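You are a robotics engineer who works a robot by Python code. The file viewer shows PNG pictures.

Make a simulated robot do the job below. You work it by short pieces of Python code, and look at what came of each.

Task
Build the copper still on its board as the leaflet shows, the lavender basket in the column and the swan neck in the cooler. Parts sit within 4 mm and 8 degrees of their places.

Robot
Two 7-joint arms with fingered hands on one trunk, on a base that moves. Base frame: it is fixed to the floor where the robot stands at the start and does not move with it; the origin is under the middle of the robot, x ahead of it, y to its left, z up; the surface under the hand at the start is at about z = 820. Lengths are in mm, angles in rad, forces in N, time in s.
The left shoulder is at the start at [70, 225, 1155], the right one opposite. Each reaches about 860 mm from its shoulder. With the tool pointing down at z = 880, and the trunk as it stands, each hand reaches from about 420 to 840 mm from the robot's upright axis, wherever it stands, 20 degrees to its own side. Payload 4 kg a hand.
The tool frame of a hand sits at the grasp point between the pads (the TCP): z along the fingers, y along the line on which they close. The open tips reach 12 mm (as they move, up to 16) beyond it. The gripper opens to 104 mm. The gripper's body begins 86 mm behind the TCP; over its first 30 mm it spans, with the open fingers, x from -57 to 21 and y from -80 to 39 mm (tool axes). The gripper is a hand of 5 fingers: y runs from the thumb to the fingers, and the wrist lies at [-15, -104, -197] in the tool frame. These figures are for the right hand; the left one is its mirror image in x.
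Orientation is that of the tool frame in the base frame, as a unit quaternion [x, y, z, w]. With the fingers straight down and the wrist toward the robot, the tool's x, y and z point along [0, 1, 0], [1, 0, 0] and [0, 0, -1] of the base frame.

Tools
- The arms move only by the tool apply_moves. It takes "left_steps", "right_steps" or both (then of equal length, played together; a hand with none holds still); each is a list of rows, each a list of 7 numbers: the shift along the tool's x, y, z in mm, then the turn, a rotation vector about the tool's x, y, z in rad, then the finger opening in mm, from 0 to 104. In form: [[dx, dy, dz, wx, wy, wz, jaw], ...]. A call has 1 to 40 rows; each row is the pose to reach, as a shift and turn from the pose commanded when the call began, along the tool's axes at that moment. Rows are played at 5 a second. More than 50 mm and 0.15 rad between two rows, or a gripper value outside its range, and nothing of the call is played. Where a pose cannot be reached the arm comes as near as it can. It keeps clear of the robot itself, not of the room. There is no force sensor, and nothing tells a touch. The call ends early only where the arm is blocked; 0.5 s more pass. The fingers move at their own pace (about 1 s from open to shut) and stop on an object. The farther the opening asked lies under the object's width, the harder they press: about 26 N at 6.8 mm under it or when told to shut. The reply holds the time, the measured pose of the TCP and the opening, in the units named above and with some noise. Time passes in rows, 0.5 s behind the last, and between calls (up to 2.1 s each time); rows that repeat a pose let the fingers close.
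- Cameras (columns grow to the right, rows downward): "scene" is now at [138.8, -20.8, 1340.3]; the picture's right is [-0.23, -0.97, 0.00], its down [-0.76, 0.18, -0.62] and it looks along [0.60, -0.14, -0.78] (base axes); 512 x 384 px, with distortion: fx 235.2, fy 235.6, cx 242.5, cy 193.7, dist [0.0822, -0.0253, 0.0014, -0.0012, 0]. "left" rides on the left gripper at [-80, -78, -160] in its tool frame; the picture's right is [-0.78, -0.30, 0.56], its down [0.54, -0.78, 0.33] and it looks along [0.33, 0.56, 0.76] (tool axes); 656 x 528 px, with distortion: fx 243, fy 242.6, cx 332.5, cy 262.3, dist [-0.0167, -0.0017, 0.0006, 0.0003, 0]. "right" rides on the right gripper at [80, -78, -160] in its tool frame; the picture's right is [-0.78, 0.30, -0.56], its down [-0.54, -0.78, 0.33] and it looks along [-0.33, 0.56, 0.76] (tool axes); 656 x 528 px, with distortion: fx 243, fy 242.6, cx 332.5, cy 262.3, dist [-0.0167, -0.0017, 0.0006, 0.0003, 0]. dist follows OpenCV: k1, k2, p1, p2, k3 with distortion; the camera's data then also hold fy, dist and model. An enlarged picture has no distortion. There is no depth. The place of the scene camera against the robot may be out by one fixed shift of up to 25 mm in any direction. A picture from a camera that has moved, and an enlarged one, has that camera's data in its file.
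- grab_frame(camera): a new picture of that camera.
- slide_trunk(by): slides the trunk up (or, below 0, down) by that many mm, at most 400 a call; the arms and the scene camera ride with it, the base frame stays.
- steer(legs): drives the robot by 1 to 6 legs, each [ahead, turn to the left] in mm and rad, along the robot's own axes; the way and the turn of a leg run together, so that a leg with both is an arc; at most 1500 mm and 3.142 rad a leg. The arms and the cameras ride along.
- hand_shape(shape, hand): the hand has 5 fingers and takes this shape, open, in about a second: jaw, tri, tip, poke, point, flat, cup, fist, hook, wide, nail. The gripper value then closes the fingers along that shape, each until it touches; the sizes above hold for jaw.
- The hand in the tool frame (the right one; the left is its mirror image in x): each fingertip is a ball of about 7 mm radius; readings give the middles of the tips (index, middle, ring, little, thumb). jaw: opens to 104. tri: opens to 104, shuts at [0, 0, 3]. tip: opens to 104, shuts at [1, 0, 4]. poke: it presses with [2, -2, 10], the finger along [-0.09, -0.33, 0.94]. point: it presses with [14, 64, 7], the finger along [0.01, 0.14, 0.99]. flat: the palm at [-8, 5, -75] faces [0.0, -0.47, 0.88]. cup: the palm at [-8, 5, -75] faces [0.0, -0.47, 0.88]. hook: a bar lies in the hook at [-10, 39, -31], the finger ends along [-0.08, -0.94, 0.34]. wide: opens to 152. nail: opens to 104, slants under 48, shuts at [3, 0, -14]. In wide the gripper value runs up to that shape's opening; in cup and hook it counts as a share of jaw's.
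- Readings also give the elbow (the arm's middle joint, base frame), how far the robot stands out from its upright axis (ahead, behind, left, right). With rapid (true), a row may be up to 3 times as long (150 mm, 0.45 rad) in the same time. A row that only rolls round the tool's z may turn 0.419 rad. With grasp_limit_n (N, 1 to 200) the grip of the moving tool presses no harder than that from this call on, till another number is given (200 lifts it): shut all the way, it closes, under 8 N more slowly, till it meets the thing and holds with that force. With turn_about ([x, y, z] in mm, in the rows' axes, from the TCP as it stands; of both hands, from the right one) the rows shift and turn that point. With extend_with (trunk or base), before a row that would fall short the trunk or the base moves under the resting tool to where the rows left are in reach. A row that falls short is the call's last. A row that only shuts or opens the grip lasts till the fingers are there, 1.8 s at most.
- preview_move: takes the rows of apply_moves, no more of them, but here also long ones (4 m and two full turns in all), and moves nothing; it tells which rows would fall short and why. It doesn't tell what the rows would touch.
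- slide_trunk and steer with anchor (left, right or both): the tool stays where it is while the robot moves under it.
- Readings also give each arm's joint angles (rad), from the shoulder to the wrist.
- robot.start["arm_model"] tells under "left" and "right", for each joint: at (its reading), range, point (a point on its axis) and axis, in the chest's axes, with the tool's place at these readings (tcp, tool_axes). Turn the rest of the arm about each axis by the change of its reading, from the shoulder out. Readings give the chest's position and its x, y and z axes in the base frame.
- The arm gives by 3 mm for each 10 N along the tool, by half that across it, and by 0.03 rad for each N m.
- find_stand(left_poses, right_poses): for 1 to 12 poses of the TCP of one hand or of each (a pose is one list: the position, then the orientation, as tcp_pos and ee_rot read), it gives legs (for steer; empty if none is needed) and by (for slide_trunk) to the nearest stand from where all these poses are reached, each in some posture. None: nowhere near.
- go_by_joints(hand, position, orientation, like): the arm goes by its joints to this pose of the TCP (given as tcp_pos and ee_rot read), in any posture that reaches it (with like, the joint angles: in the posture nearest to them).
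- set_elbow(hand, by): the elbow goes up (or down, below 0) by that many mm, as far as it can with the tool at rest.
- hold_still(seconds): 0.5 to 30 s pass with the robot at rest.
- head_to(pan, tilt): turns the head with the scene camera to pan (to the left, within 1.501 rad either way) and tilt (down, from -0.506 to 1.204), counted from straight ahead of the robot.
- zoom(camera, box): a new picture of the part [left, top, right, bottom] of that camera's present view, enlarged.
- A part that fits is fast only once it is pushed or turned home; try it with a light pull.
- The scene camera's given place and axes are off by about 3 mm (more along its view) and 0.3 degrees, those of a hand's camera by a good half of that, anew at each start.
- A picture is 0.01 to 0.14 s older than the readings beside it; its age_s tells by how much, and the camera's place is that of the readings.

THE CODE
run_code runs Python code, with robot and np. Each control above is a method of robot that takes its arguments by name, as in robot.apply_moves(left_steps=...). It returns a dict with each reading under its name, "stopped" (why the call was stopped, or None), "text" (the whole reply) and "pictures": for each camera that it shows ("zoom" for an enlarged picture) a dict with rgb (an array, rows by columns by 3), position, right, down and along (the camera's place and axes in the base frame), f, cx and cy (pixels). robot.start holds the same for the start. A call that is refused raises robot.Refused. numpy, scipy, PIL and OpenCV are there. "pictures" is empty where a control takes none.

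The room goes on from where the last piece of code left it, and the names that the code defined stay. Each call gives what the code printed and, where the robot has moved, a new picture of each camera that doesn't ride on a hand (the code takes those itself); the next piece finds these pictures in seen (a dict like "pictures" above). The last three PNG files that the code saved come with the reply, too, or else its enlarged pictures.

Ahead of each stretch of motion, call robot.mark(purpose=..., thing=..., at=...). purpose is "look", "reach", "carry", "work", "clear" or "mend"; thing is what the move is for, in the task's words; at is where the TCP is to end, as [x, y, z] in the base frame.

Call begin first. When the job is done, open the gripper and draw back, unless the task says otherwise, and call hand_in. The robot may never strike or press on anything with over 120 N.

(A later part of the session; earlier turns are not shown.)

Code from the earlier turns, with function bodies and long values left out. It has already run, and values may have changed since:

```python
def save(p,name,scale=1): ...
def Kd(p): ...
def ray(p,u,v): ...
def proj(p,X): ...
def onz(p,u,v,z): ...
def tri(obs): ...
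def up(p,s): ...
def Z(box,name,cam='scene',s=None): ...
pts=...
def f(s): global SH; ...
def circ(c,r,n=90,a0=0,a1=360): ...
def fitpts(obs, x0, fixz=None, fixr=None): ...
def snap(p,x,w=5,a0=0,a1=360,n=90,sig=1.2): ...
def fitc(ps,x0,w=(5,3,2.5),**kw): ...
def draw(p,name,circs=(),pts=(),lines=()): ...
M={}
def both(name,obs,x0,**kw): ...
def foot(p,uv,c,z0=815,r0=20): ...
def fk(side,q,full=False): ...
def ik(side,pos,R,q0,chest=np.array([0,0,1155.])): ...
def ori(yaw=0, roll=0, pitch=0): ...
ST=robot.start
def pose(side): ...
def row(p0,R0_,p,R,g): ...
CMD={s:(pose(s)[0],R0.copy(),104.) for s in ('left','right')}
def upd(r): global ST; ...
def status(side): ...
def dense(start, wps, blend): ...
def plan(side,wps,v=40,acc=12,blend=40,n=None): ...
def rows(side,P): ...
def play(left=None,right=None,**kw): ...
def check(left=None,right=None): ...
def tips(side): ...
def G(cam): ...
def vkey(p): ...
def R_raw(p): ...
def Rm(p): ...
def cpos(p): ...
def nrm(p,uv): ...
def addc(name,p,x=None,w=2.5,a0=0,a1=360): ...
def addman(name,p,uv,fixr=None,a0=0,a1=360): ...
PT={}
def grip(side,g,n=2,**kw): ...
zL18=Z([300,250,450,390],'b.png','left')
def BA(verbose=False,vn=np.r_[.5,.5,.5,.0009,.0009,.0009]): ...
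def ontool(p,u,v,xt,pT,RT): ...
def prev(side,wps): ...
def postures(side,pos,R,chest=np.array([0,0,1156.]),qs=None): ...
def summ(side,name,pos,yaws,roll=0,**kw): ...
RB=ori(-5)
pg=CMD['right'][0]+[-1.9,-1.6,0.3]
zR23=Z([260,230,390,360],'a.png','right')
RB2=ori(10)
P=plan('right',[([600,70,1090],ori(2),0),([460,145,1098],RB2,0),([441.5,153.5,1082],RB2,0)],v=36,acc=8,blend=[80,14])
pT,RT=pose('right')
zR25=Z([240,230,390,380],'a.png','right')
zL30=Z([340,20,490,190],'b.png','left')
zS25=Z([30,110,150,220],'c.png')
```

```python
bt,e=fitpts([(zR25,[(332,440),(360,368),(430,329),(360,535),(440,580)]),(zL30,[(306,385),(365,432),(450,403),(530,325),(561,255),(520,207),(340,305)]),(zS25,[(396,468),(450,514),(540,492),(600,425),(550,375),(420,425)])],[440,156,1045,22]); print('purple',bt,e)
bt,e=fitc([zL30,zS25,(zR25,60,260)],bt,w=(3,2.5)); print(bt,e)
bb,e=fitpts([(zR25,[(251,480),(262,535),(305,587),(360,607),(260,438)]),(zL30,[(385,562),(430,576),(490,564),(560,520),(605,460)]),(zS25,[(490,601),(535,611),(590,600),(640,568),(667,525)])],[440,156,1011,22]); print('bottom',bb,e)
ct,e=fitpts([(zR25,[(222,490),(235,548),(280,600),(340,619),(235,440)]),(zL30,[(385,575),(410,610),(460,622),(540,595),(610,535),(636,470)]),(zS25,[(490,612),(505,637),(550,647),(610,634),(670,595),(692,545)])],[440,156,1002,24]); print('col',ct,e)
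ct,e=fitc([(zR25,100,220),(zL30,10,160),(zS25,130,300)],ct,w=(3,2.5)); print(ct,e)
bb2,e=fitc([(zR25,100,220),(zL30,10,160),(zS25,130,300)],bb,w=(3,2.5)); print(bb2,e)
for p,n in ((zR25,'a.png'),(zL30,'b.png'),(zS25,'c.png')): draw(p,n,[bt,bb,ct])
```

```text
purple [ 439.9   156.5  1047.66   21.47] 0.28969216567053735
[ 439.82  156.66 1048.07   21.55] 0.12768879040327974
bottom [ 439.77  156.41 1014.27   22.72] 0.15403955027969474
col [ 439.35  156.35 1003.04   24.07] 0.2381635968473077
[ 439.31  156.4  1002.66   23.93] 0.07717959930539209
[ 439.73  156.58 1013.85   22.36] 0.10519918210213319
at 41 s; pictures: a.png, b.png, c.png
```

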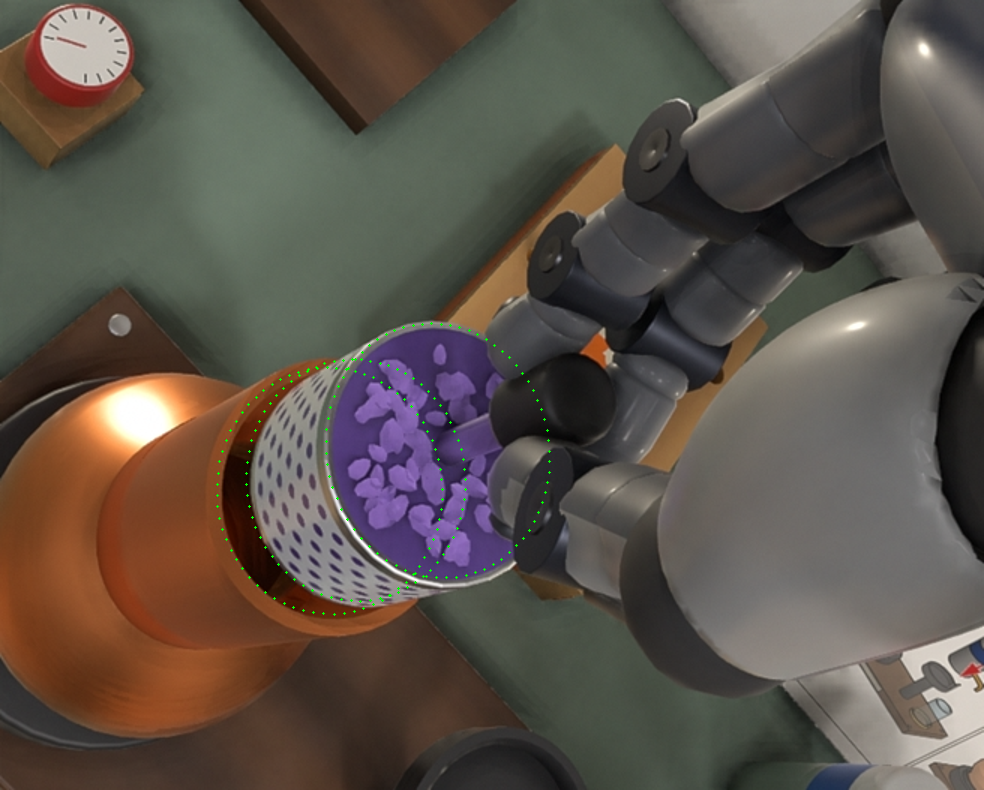

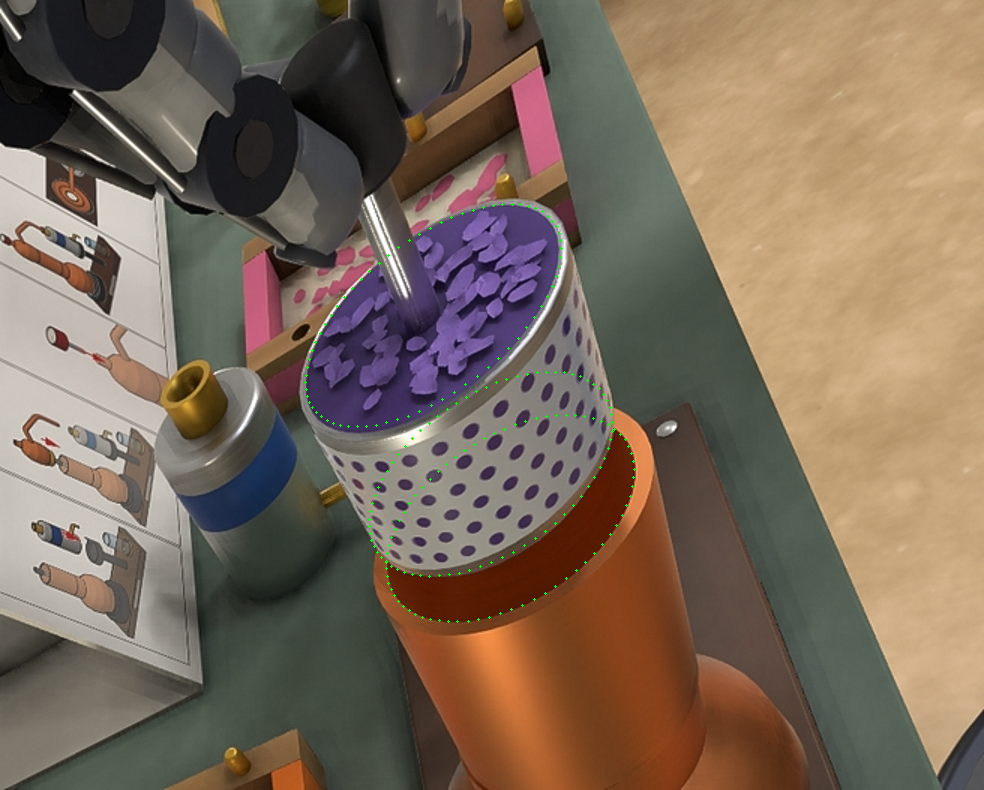

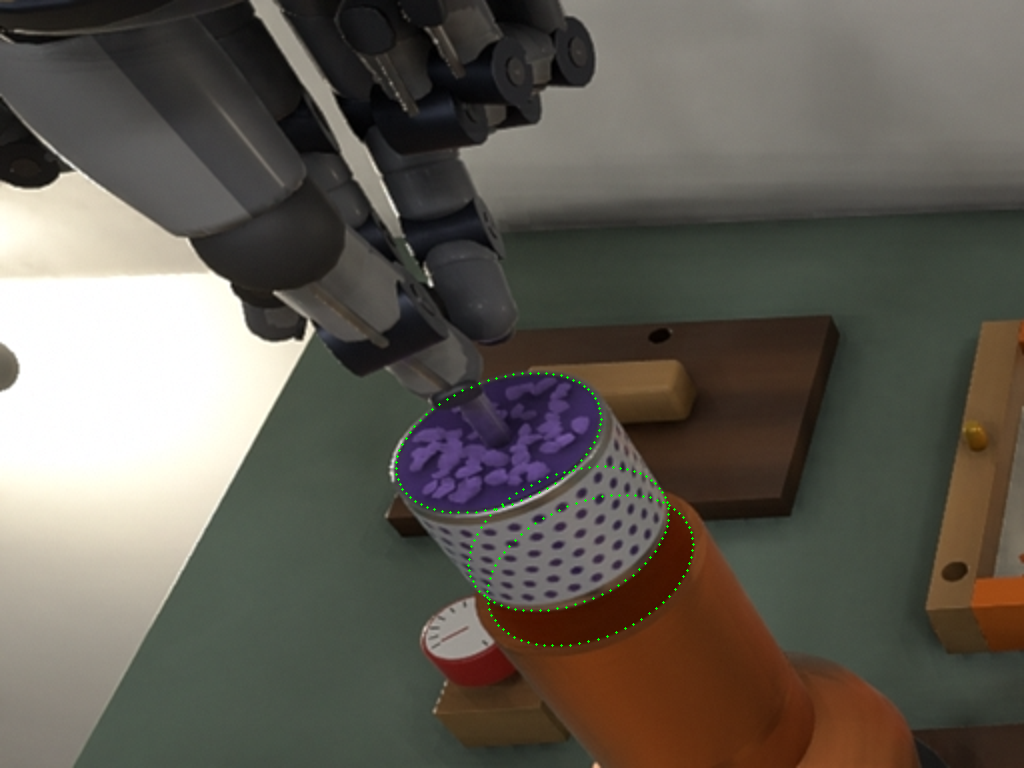

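```python
c=[564.2,335.3]
print('ledge',fitpts([(zL18,[(408,395),(418,345),(455,302),(500,286),(418,462)])],[563,336,835,24],fixr=23.9))
R=np.array([ray(zL18,u,v) for u,v in [(408,395),(418,345),(455,302),(500,286),(418,462)]]);o=cpos(zL18)
for z in (830,833,836,839,842): P_=o+R*((z-o[2])/R[:,2])[:,None]; print(z,np.hypot(P_[:,0]-M['colI'][0],P_[:,1]-M['colI'][1]))
P=plan('right',[([441.1,153.4,1060],RB2,0)],v=6,acc=4)
play(right=P)
zL31=Z([340,20,490,190],'b.png','left'); zR26=Z([240,230,390,380],'a.png','right')
```

```text
ledge (array([573.51, 340.58, 820.03,  23.9 ]), 0.14016155263017893)
830 [28.75 30.1  29.29 27.04 27.4 ]
833 [27.12 28.45 27.85 25.97 26.06]
836 [25.49 26.8  26.44 24.96 24.76]
839 [23.87 25.16 25.05 23.99 23.49]
842 [22.25 23.52 23.68 23.09 22.26]
right t 42.9 tcp [ 442.1  154.3 1060.8] err [1.  0.9 0.8] rot err deg [ 0.    0.   -0.02] gap 3.3 elbow [377.9, -183.5, 1270.1] chest [-0.1, -0.2, 1155.0]
["right joints allow a turn about the tool's z of: [0.873, -1.047]"]
at 43 s; pictures: scene, b.png, a.png
```

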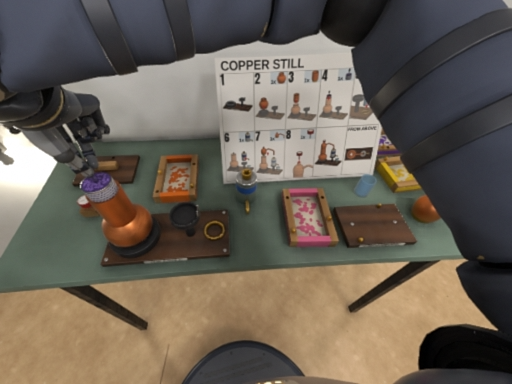

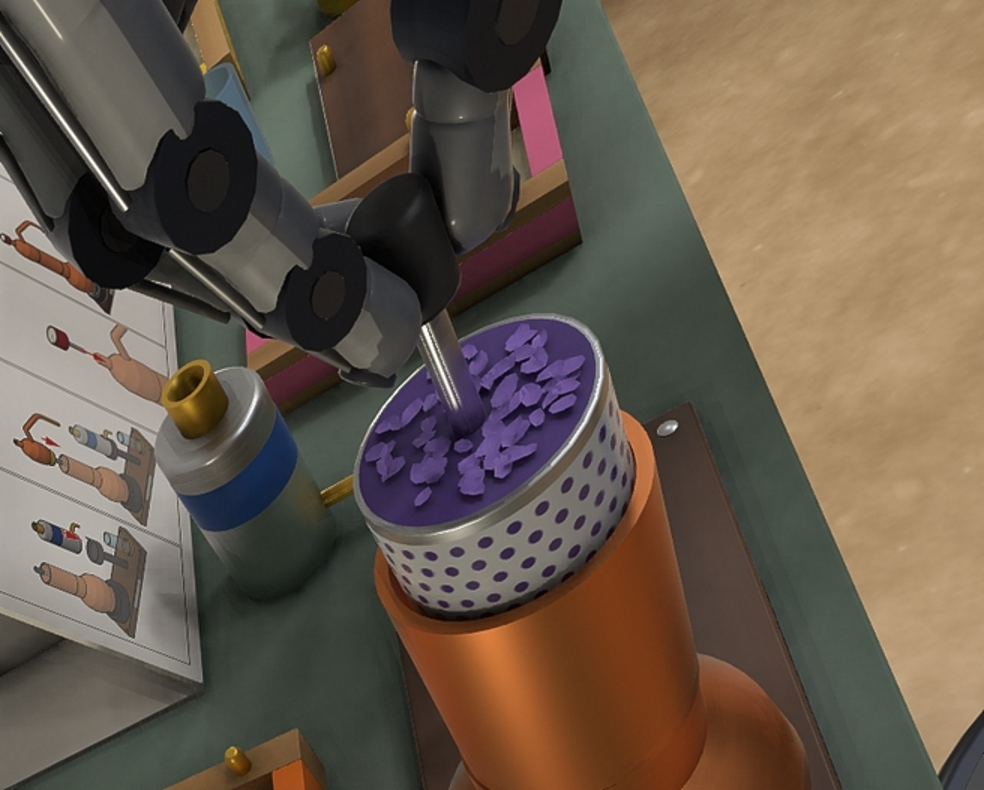

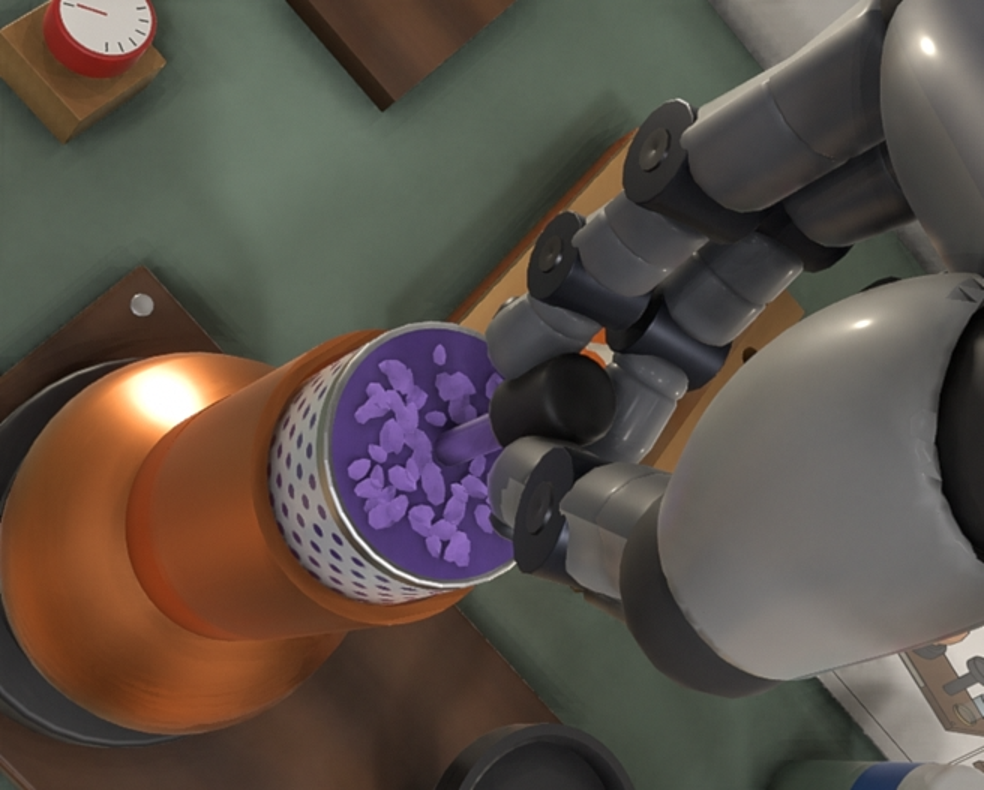

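```python
P=plan('right',[([441.0,153.0,1014.5],RB2,0)],v=9,acc=4)
play(right=P); print(ST['right_fingertips'])
zL32=Z([360,60,490,210],'b.png','left'); zR27=Z([240,230,390,380],'a.png','right')
```

```text
right t 44.9 tcp [ 443.5  153.6 1018.5] err [2.5 0.6 4. ] rot err deg [ 0.1  -0.24 -0.02] gap 3.3 elbow [388.0, -187.1, 1238.5] chest [-0.4, -0.6, 1154.5]
["right joints allow a turn about the tool's z of: [0.873, -1.047]"]
[[7.6, 7.8, 4.9], [-9.0, 2.4, 2.2], [-24.8, -3.9, -65.6], [-36.8, -5.9, -69.7], [-1.1, -12.8, 2.7]]
at 45 s; pictures: scene, b.png, a.png
```

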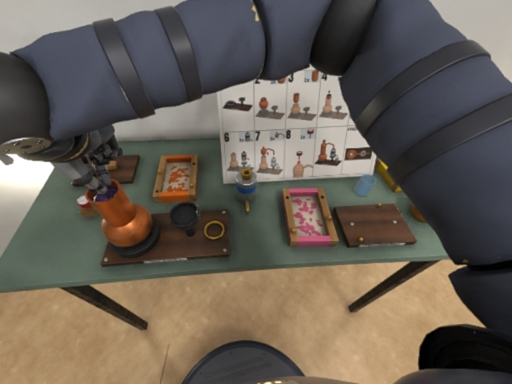

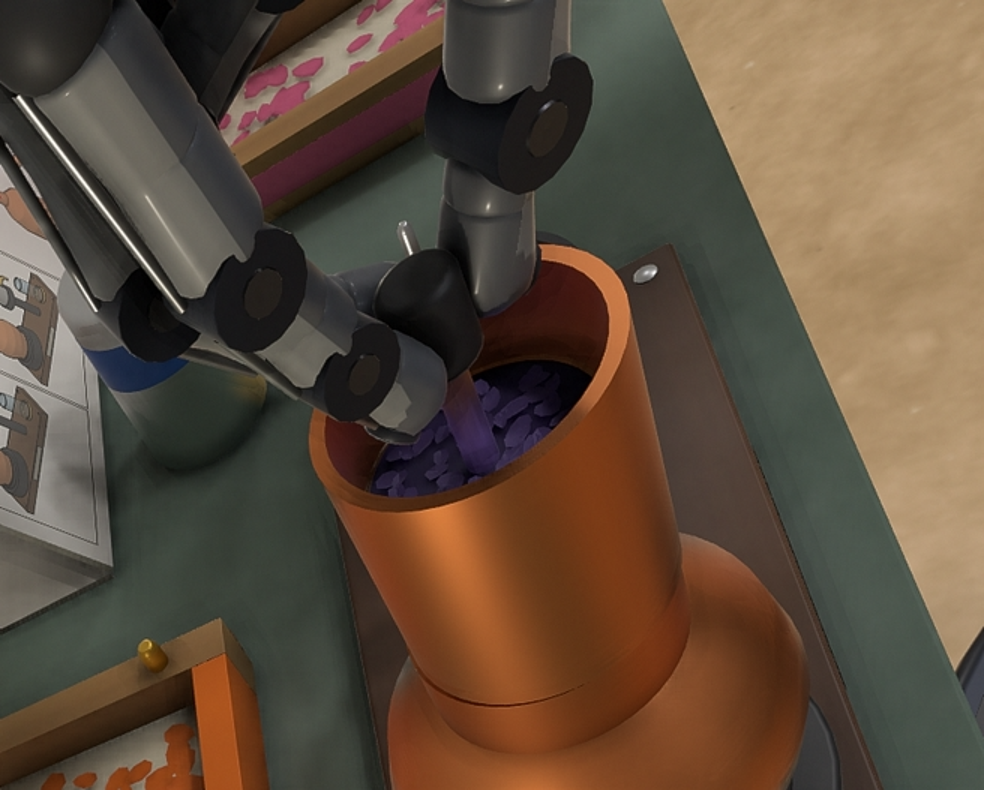

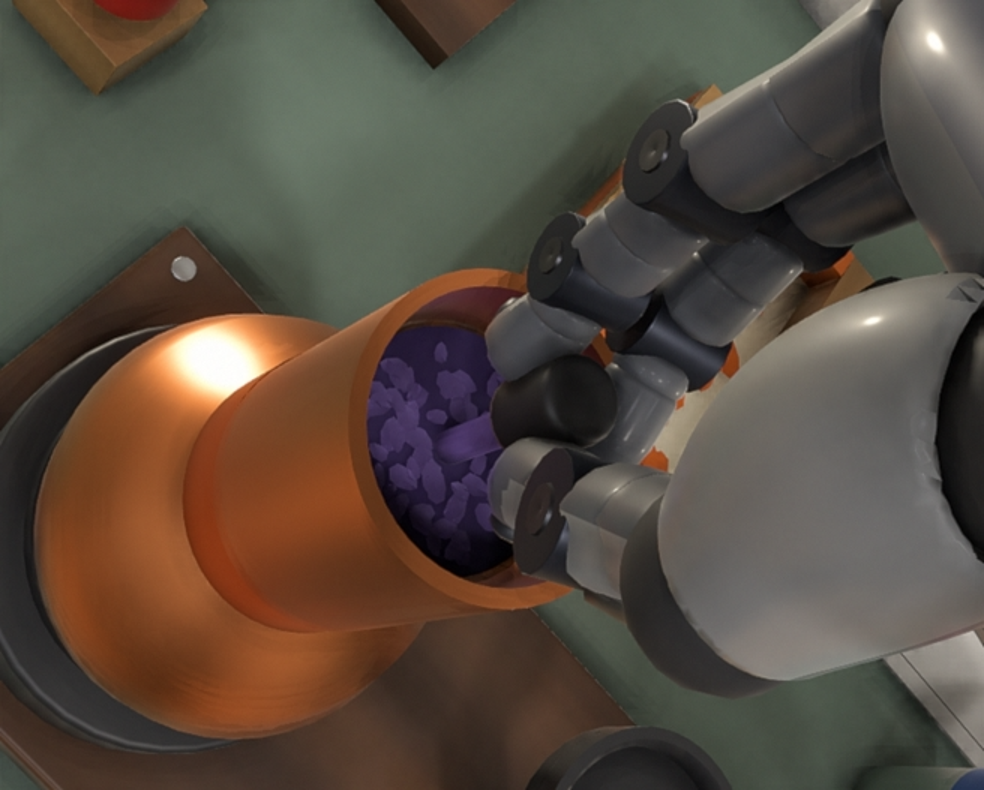

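```python
robot.mark(purpose='clear',thing='lavender basket',at=[442,153,1060])
p0=np.array([441.5,153.0,1017.5])
play(right=[(p0,RB2,14),(p0,RB2,26)])
RG=ori(-10)
robot.mark(purpose='reach',thing='glass',at=[450,-420,864])
P=plan('right',[([441.5,153,1065],RB2,26),([450,-100,1050],ori(0),45),([449,-420,975],RG,58),([449.5,-420,900],RG,58)],v=46,acc=14,blend=[20,80,55])
print(len(P)); check(right=P); play(right=P)
zR28=Z([230,220,400,380],'a.png','right'); zL33=Z([360,60,490,210],'b.png','left'); zS26=Z([70,140,170,240],'c.png')
```

```text
right t 46.4 tcp [ 444.2  153.  1018.7] err [2.7 0.  1.2] rot err deg [ 0.    0.   -0.02] gap 27.2 elbow [387.3, -187.9, 1233.9] chest [0.7, -1.6, 1154.3]
["right joints allow a turn about the tool's z of: [0.873, -1.047]"]
19
every row is in reach
right fingertips at the last pose, as now bent (base frame): [[472.0, -414.0, 897.0], [469.0, -432.0, 897.0], [439.0, -443.0, 959.0], [437.0, -454.0, 963.0], [430.0, -416.0, 898.0]]
right t 50.7 tcp [ 450.8 -419.8  901.6] err [1.3 0.2 1.6] rot err deg [0.   0.   0.18] gap 56.4 elbow [71.5, -555.5, 1151.8] chest [0.7, -1.8, 1154.3]
["right joints allow a turn about the tool's z of: [5.585, -0.349]"]
at 51 s; pictures: scene, a.png, b.png, c.png
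```

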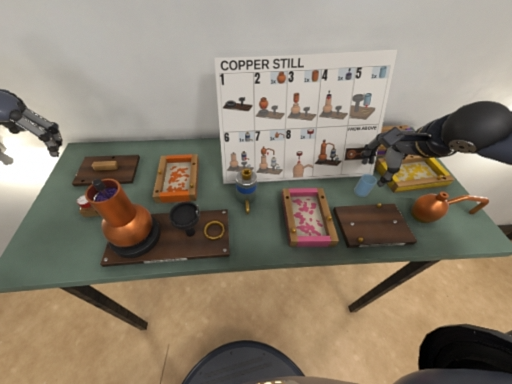

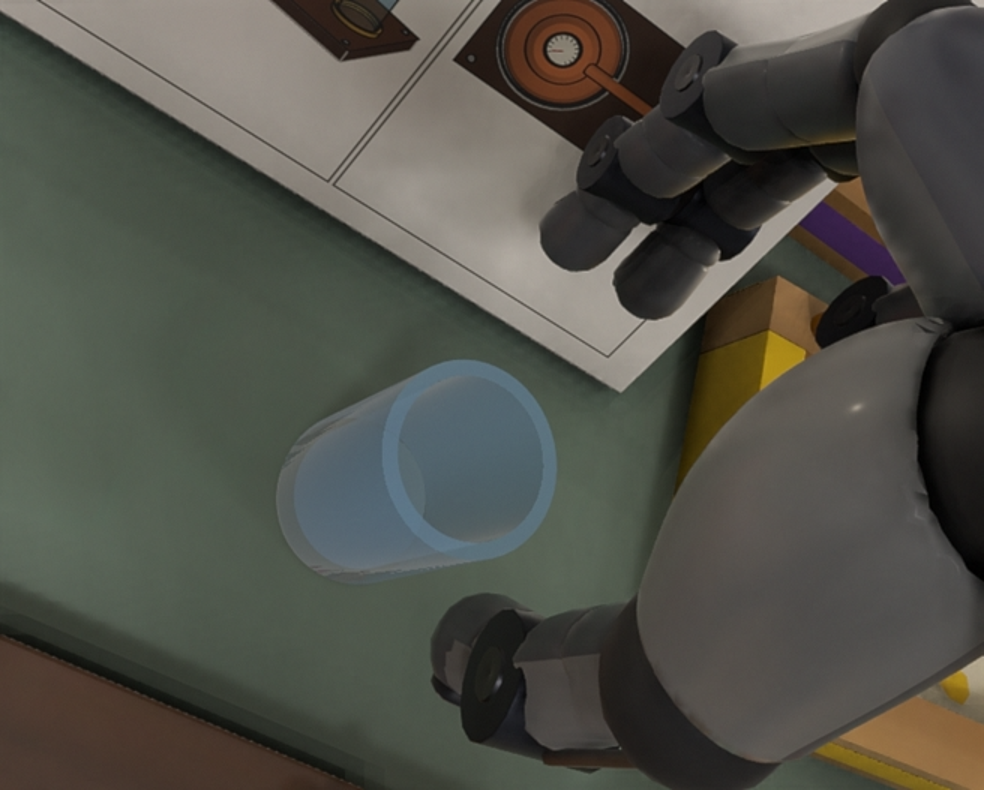

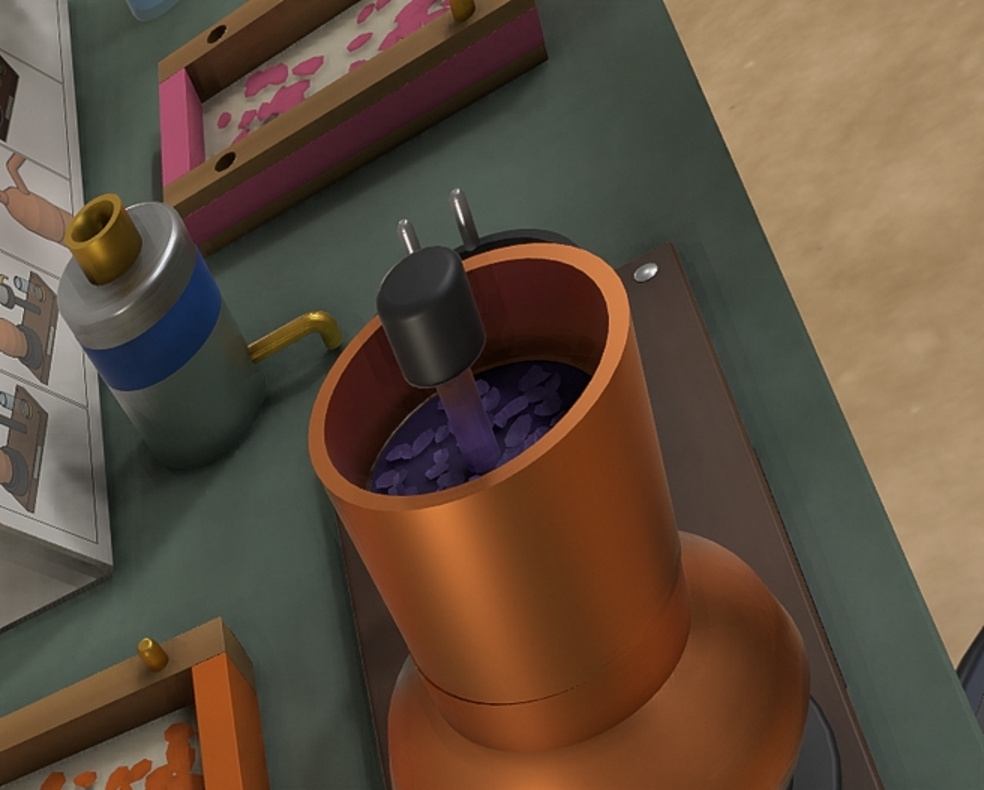

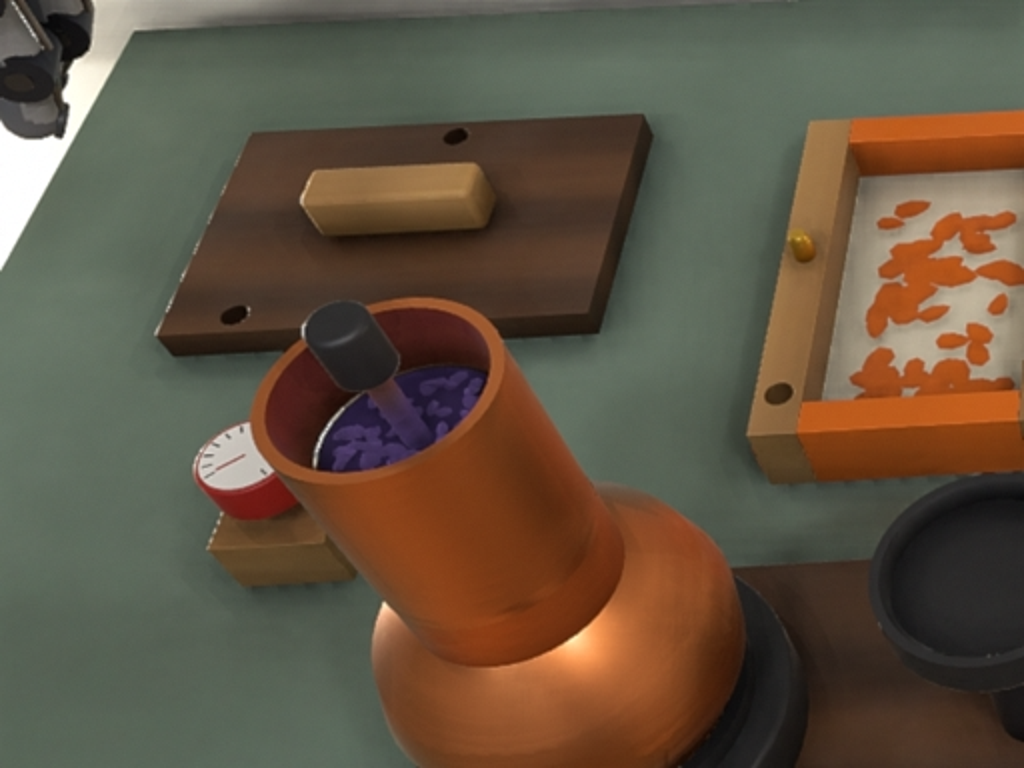

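```python
print('knob',tri([(zL33,419,282),(zS26,334,324)]))
print(addman('glassO',zR28,[(383,450),(460,360),(557,465),(485,560)]))
pts['leafR']+=[(zR28,608,357)]
zS27=Z([400,170,505,250],'a.png'); pr=G('right'); save(pr,'b.png',1.5); zR29=Z([295,195,375,260],'c.png','right')
```

```text
knob (array([ 440.16,  156.68, 1023.4 ]), [0.13416148673000974, 0.13416148673005265])
(array([ 451.27, -418.27,  872.15,   17.89]), 0.042762442232312736)
at 51 s; pictures: a.png, b.png, c.png
```

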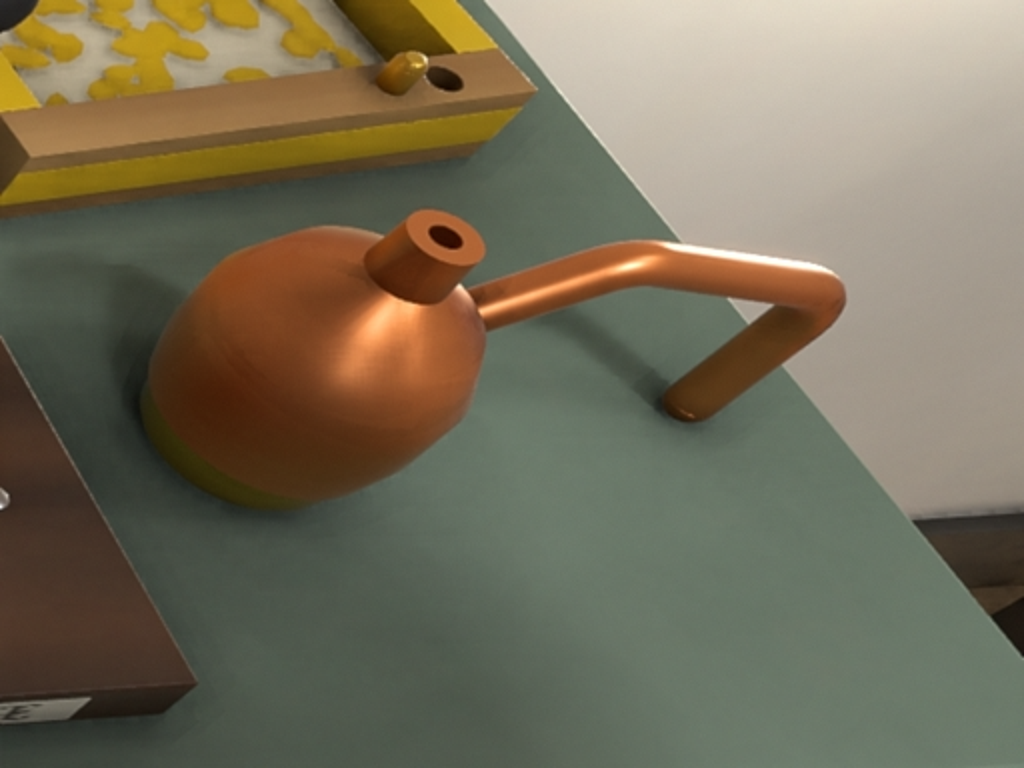

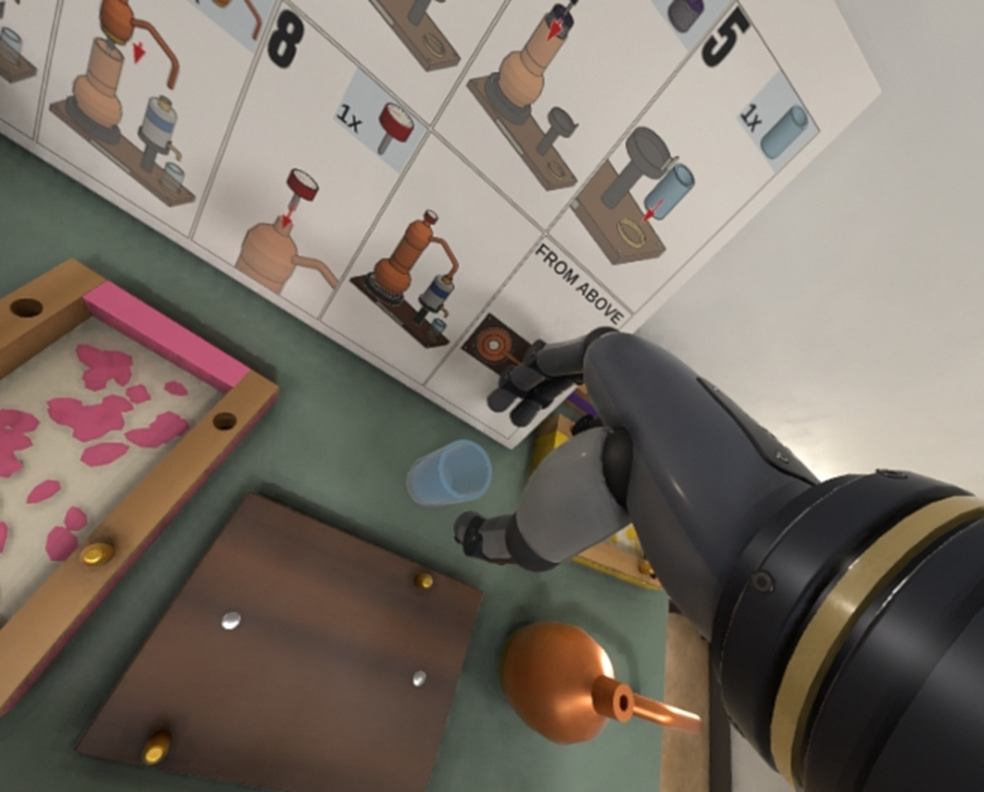

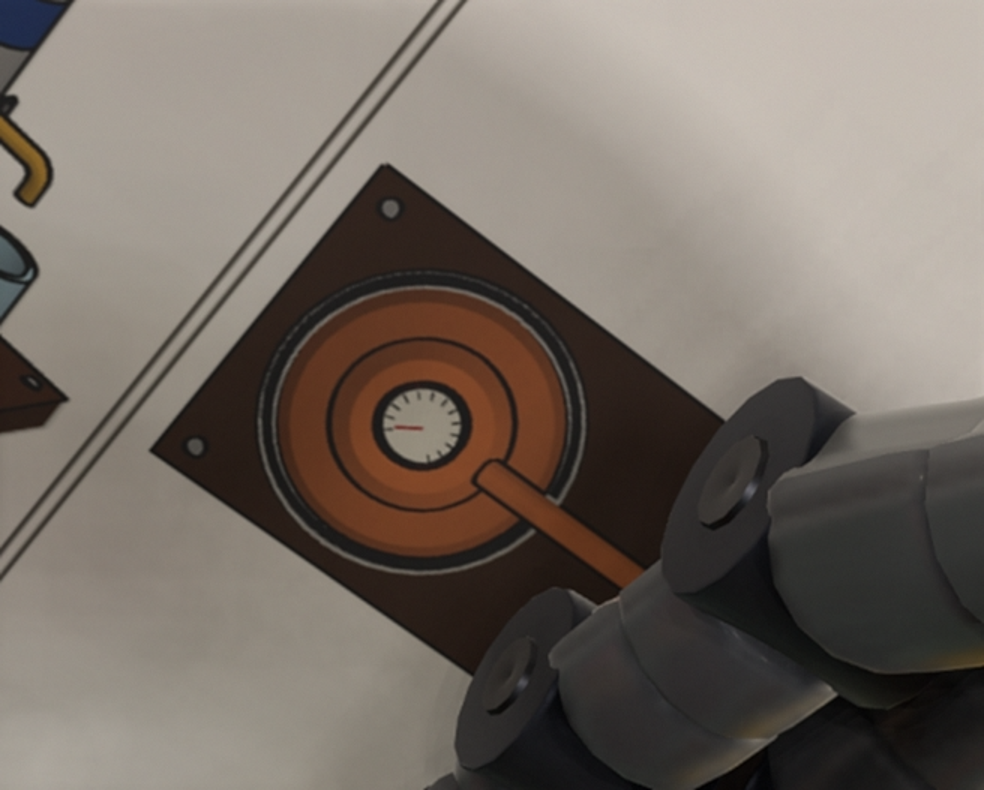

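```python
zR30=Z([320,395,480,520],'a.png','right'); zR31=Z([40,300,340,528],'b.png','right'); zS28=Z([280,170,430,260],'c.png')
P=plan('right',[([450,-418.4,863.5],RG,56)],v=18,acc=10)
play(right=P); pT,RT=pose('right'); print(RT.T@(M['glassO'][:3]+[.9,1.6,0]-pT))
zR32=Z([230,220,400,380],None,'right')
print(fitc([(zR32,60,250)],M['glassO']+[.9,1.6,0,0],w=(8,4,3),fixz=872.15))
```

```text
right t 51.8 tcp [ 452.4 -416.7  865.1] err [2.4 1.7 1.6] rot err deg [0.01 0.16 0.18] gap 56.1 elbow [82.8, -554.0, 1147.2] chest [0.8, -1.9, 1154.3]
["right joints allow a turn about the tool's z of: [5.585, -0.349]"]
[-1.74 -0.85 -7.05]
(array([ 451.07, -419.34,  872.15,   17.93]), 0.16875604455118776)
at 52 s; pictures: scene, a.png, b.png, c.png
```

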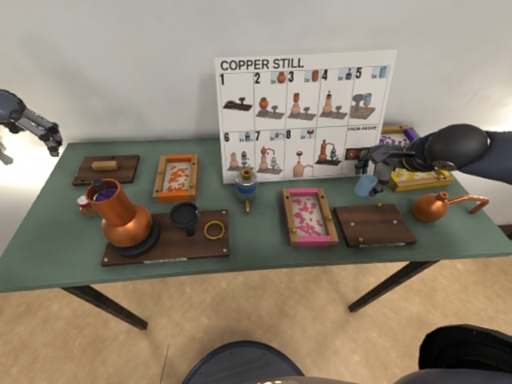

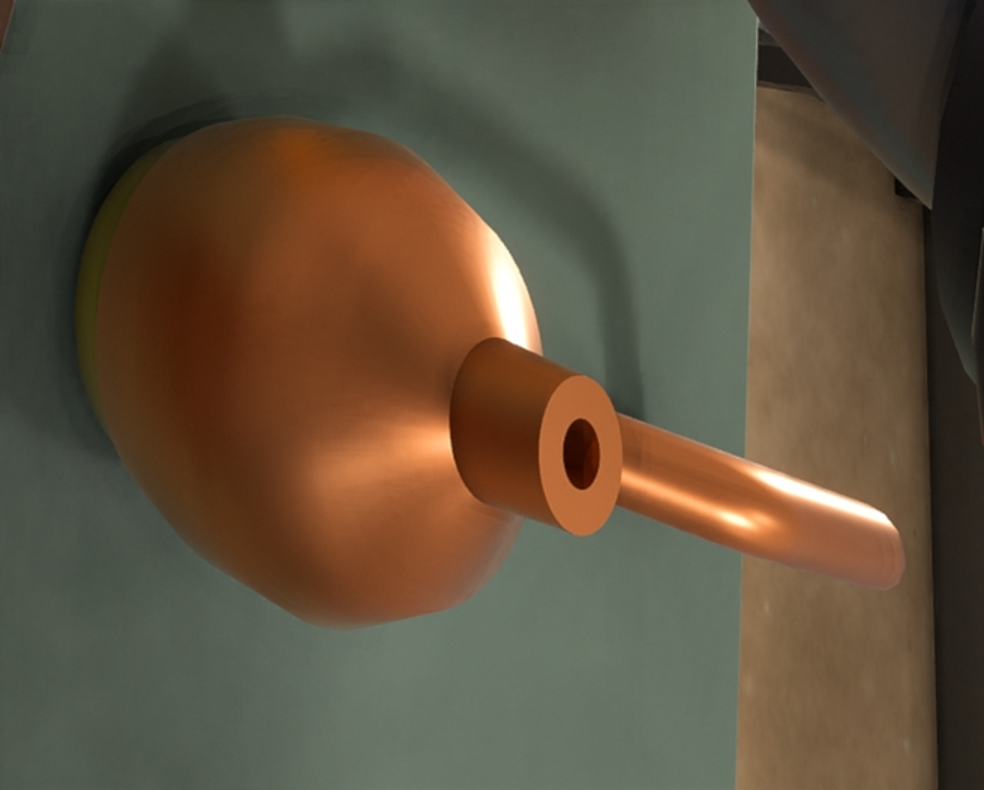

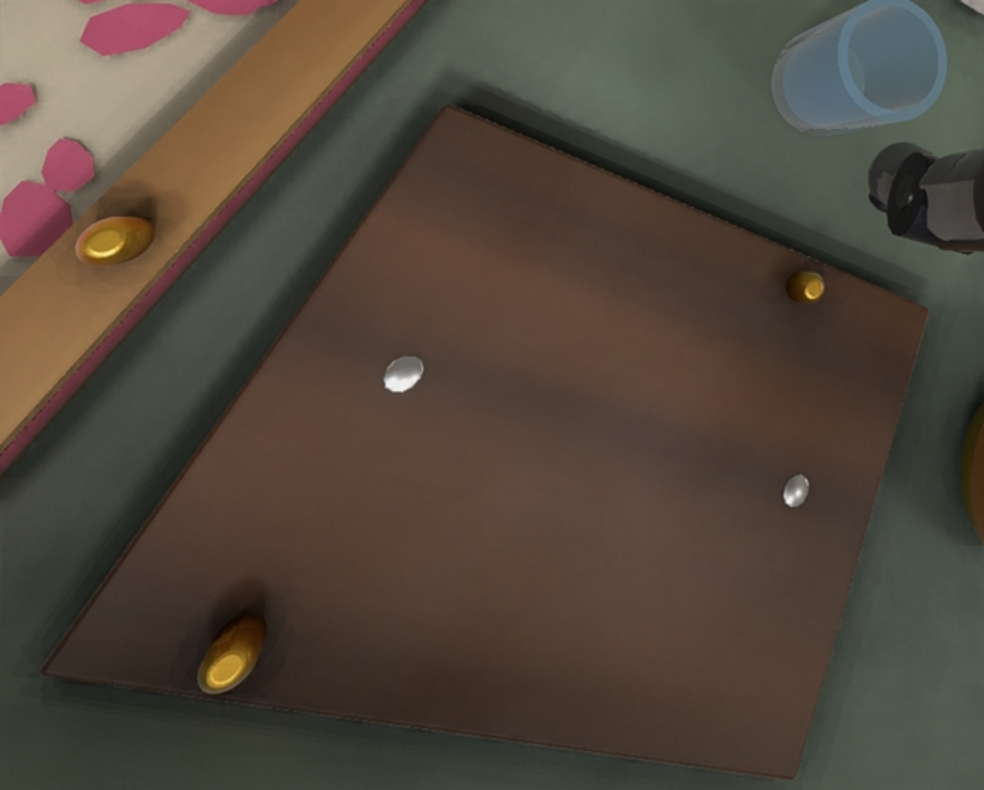

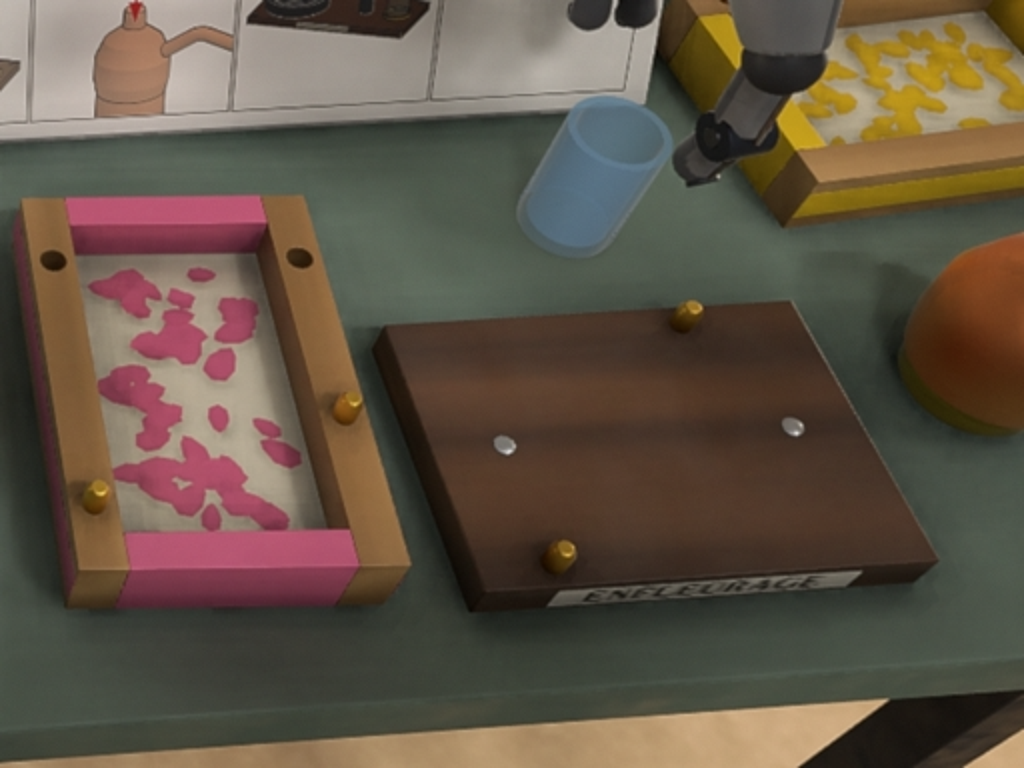

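```python
pg=CMD['right'][0]+[-1.8,-2,-.5]
play(right=[(pg,RG,50),(pg,RG,44),(pg,RG,20)],grasp_limit_n=16); print(ST['right_fingertips'])
zR33=Z([250,230,400,380],'a.png','right'); zS29=Z([335,140,415,210],'b.png')
x=fitc([(zR33,60,250)],M['glassO']+[.9,1.2,0,0],w=(8,4,3),fixz=872.15);print(x); draw(zR33,'a.png',[x[0]])
```

```text
right t 53.7 tcp [ 449.2 -419.5  863.8] err [1.  0.9 0.8] rot err deg [0.   0.   0.18] gap 30.4 elbow [79.0, -555.1, 1148.7] chest [0.7, -1.9, 1154.3]
["right joints allow a turn about the tool's z of: [5.585, -0.349]"]
[[8.9, 24.0, 3.9], [-9.4, 21.9, 3.4], [-24.3, -7.3, -60.3], [-36.0, -6.1, -65.8], [-1.0, -20.6, 3.4]]
(array([ 451.74, -419.19,  872.15,   17.71]), 0.16540625276589438)
at 54 s; pictures: scene, b.png, a.png
```

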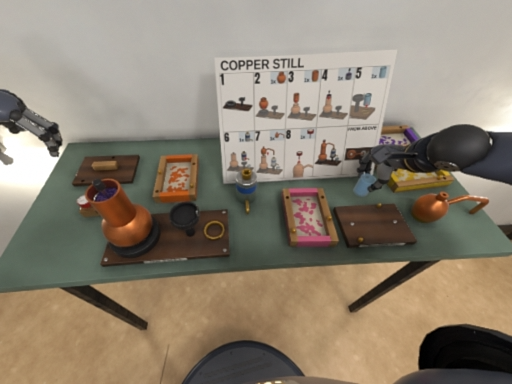

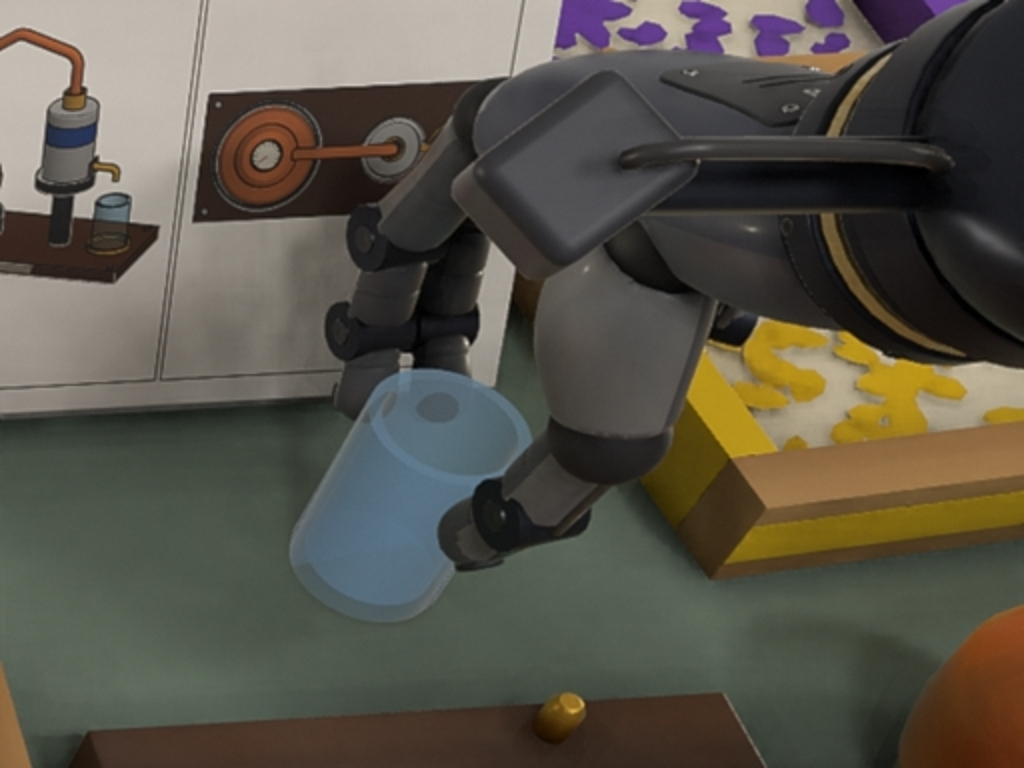

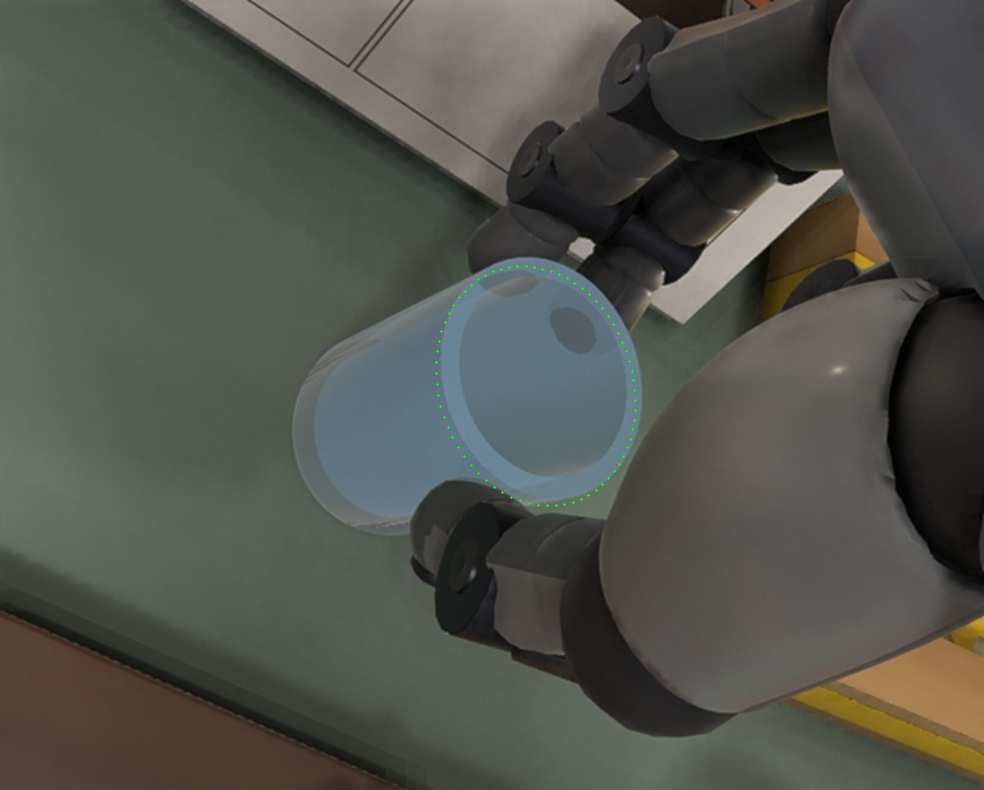

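```python
robot.mark(purpose='carry',thing='glass',at=[412,-15,878])
RG2=ori(-3)
P=plan('right',[(pg+[-5,0,70],RG,20),([412,-120,935],RG2,20),([411.5,-19,925],RG2,20),([411.5,-16.5,892],RG2,20)],v=42,acc=11,blend=[35,50,25])
print(len(P)); check(right=P); play(right=P); print(ST['right_fingertips'])
zR34=Z([220,220,400,390],'a.png','right'); zS30=Z([160,180,260,260],'b.png')
```

```text
16
every row is in reach
right fingertips at the last pose, as now bent (base frame): [[437.0, -8.0, 889.0], [434.0, -26.0, 889.0], [404.0, -41.0, 954.0], [404.0, -52.0, 959.0], [391.0, -15.0, 890.0]]
right t 57.3 tcp [413.4 -15.6 891.3] err [ 1.9  0.9 -0.7] rot err deg [-0.15  0.33  0.  ] gap 30.4 elbow [383.9, -325.1, 1110.2] chest [0.5, 0.1, 1153.5]
["right joints allow a turn about the tool's z of: [4.712, -1.396]"]
[[8.9, 24.0, 3.9], [-9.1, 21.7, 2.3], [-25.0, -4.7, -65.1], [-37.0, -4.6, -71.1], [1.4, -20.4, 1.8]]
at 57 s; pictures: scene, a.png, b.png
```

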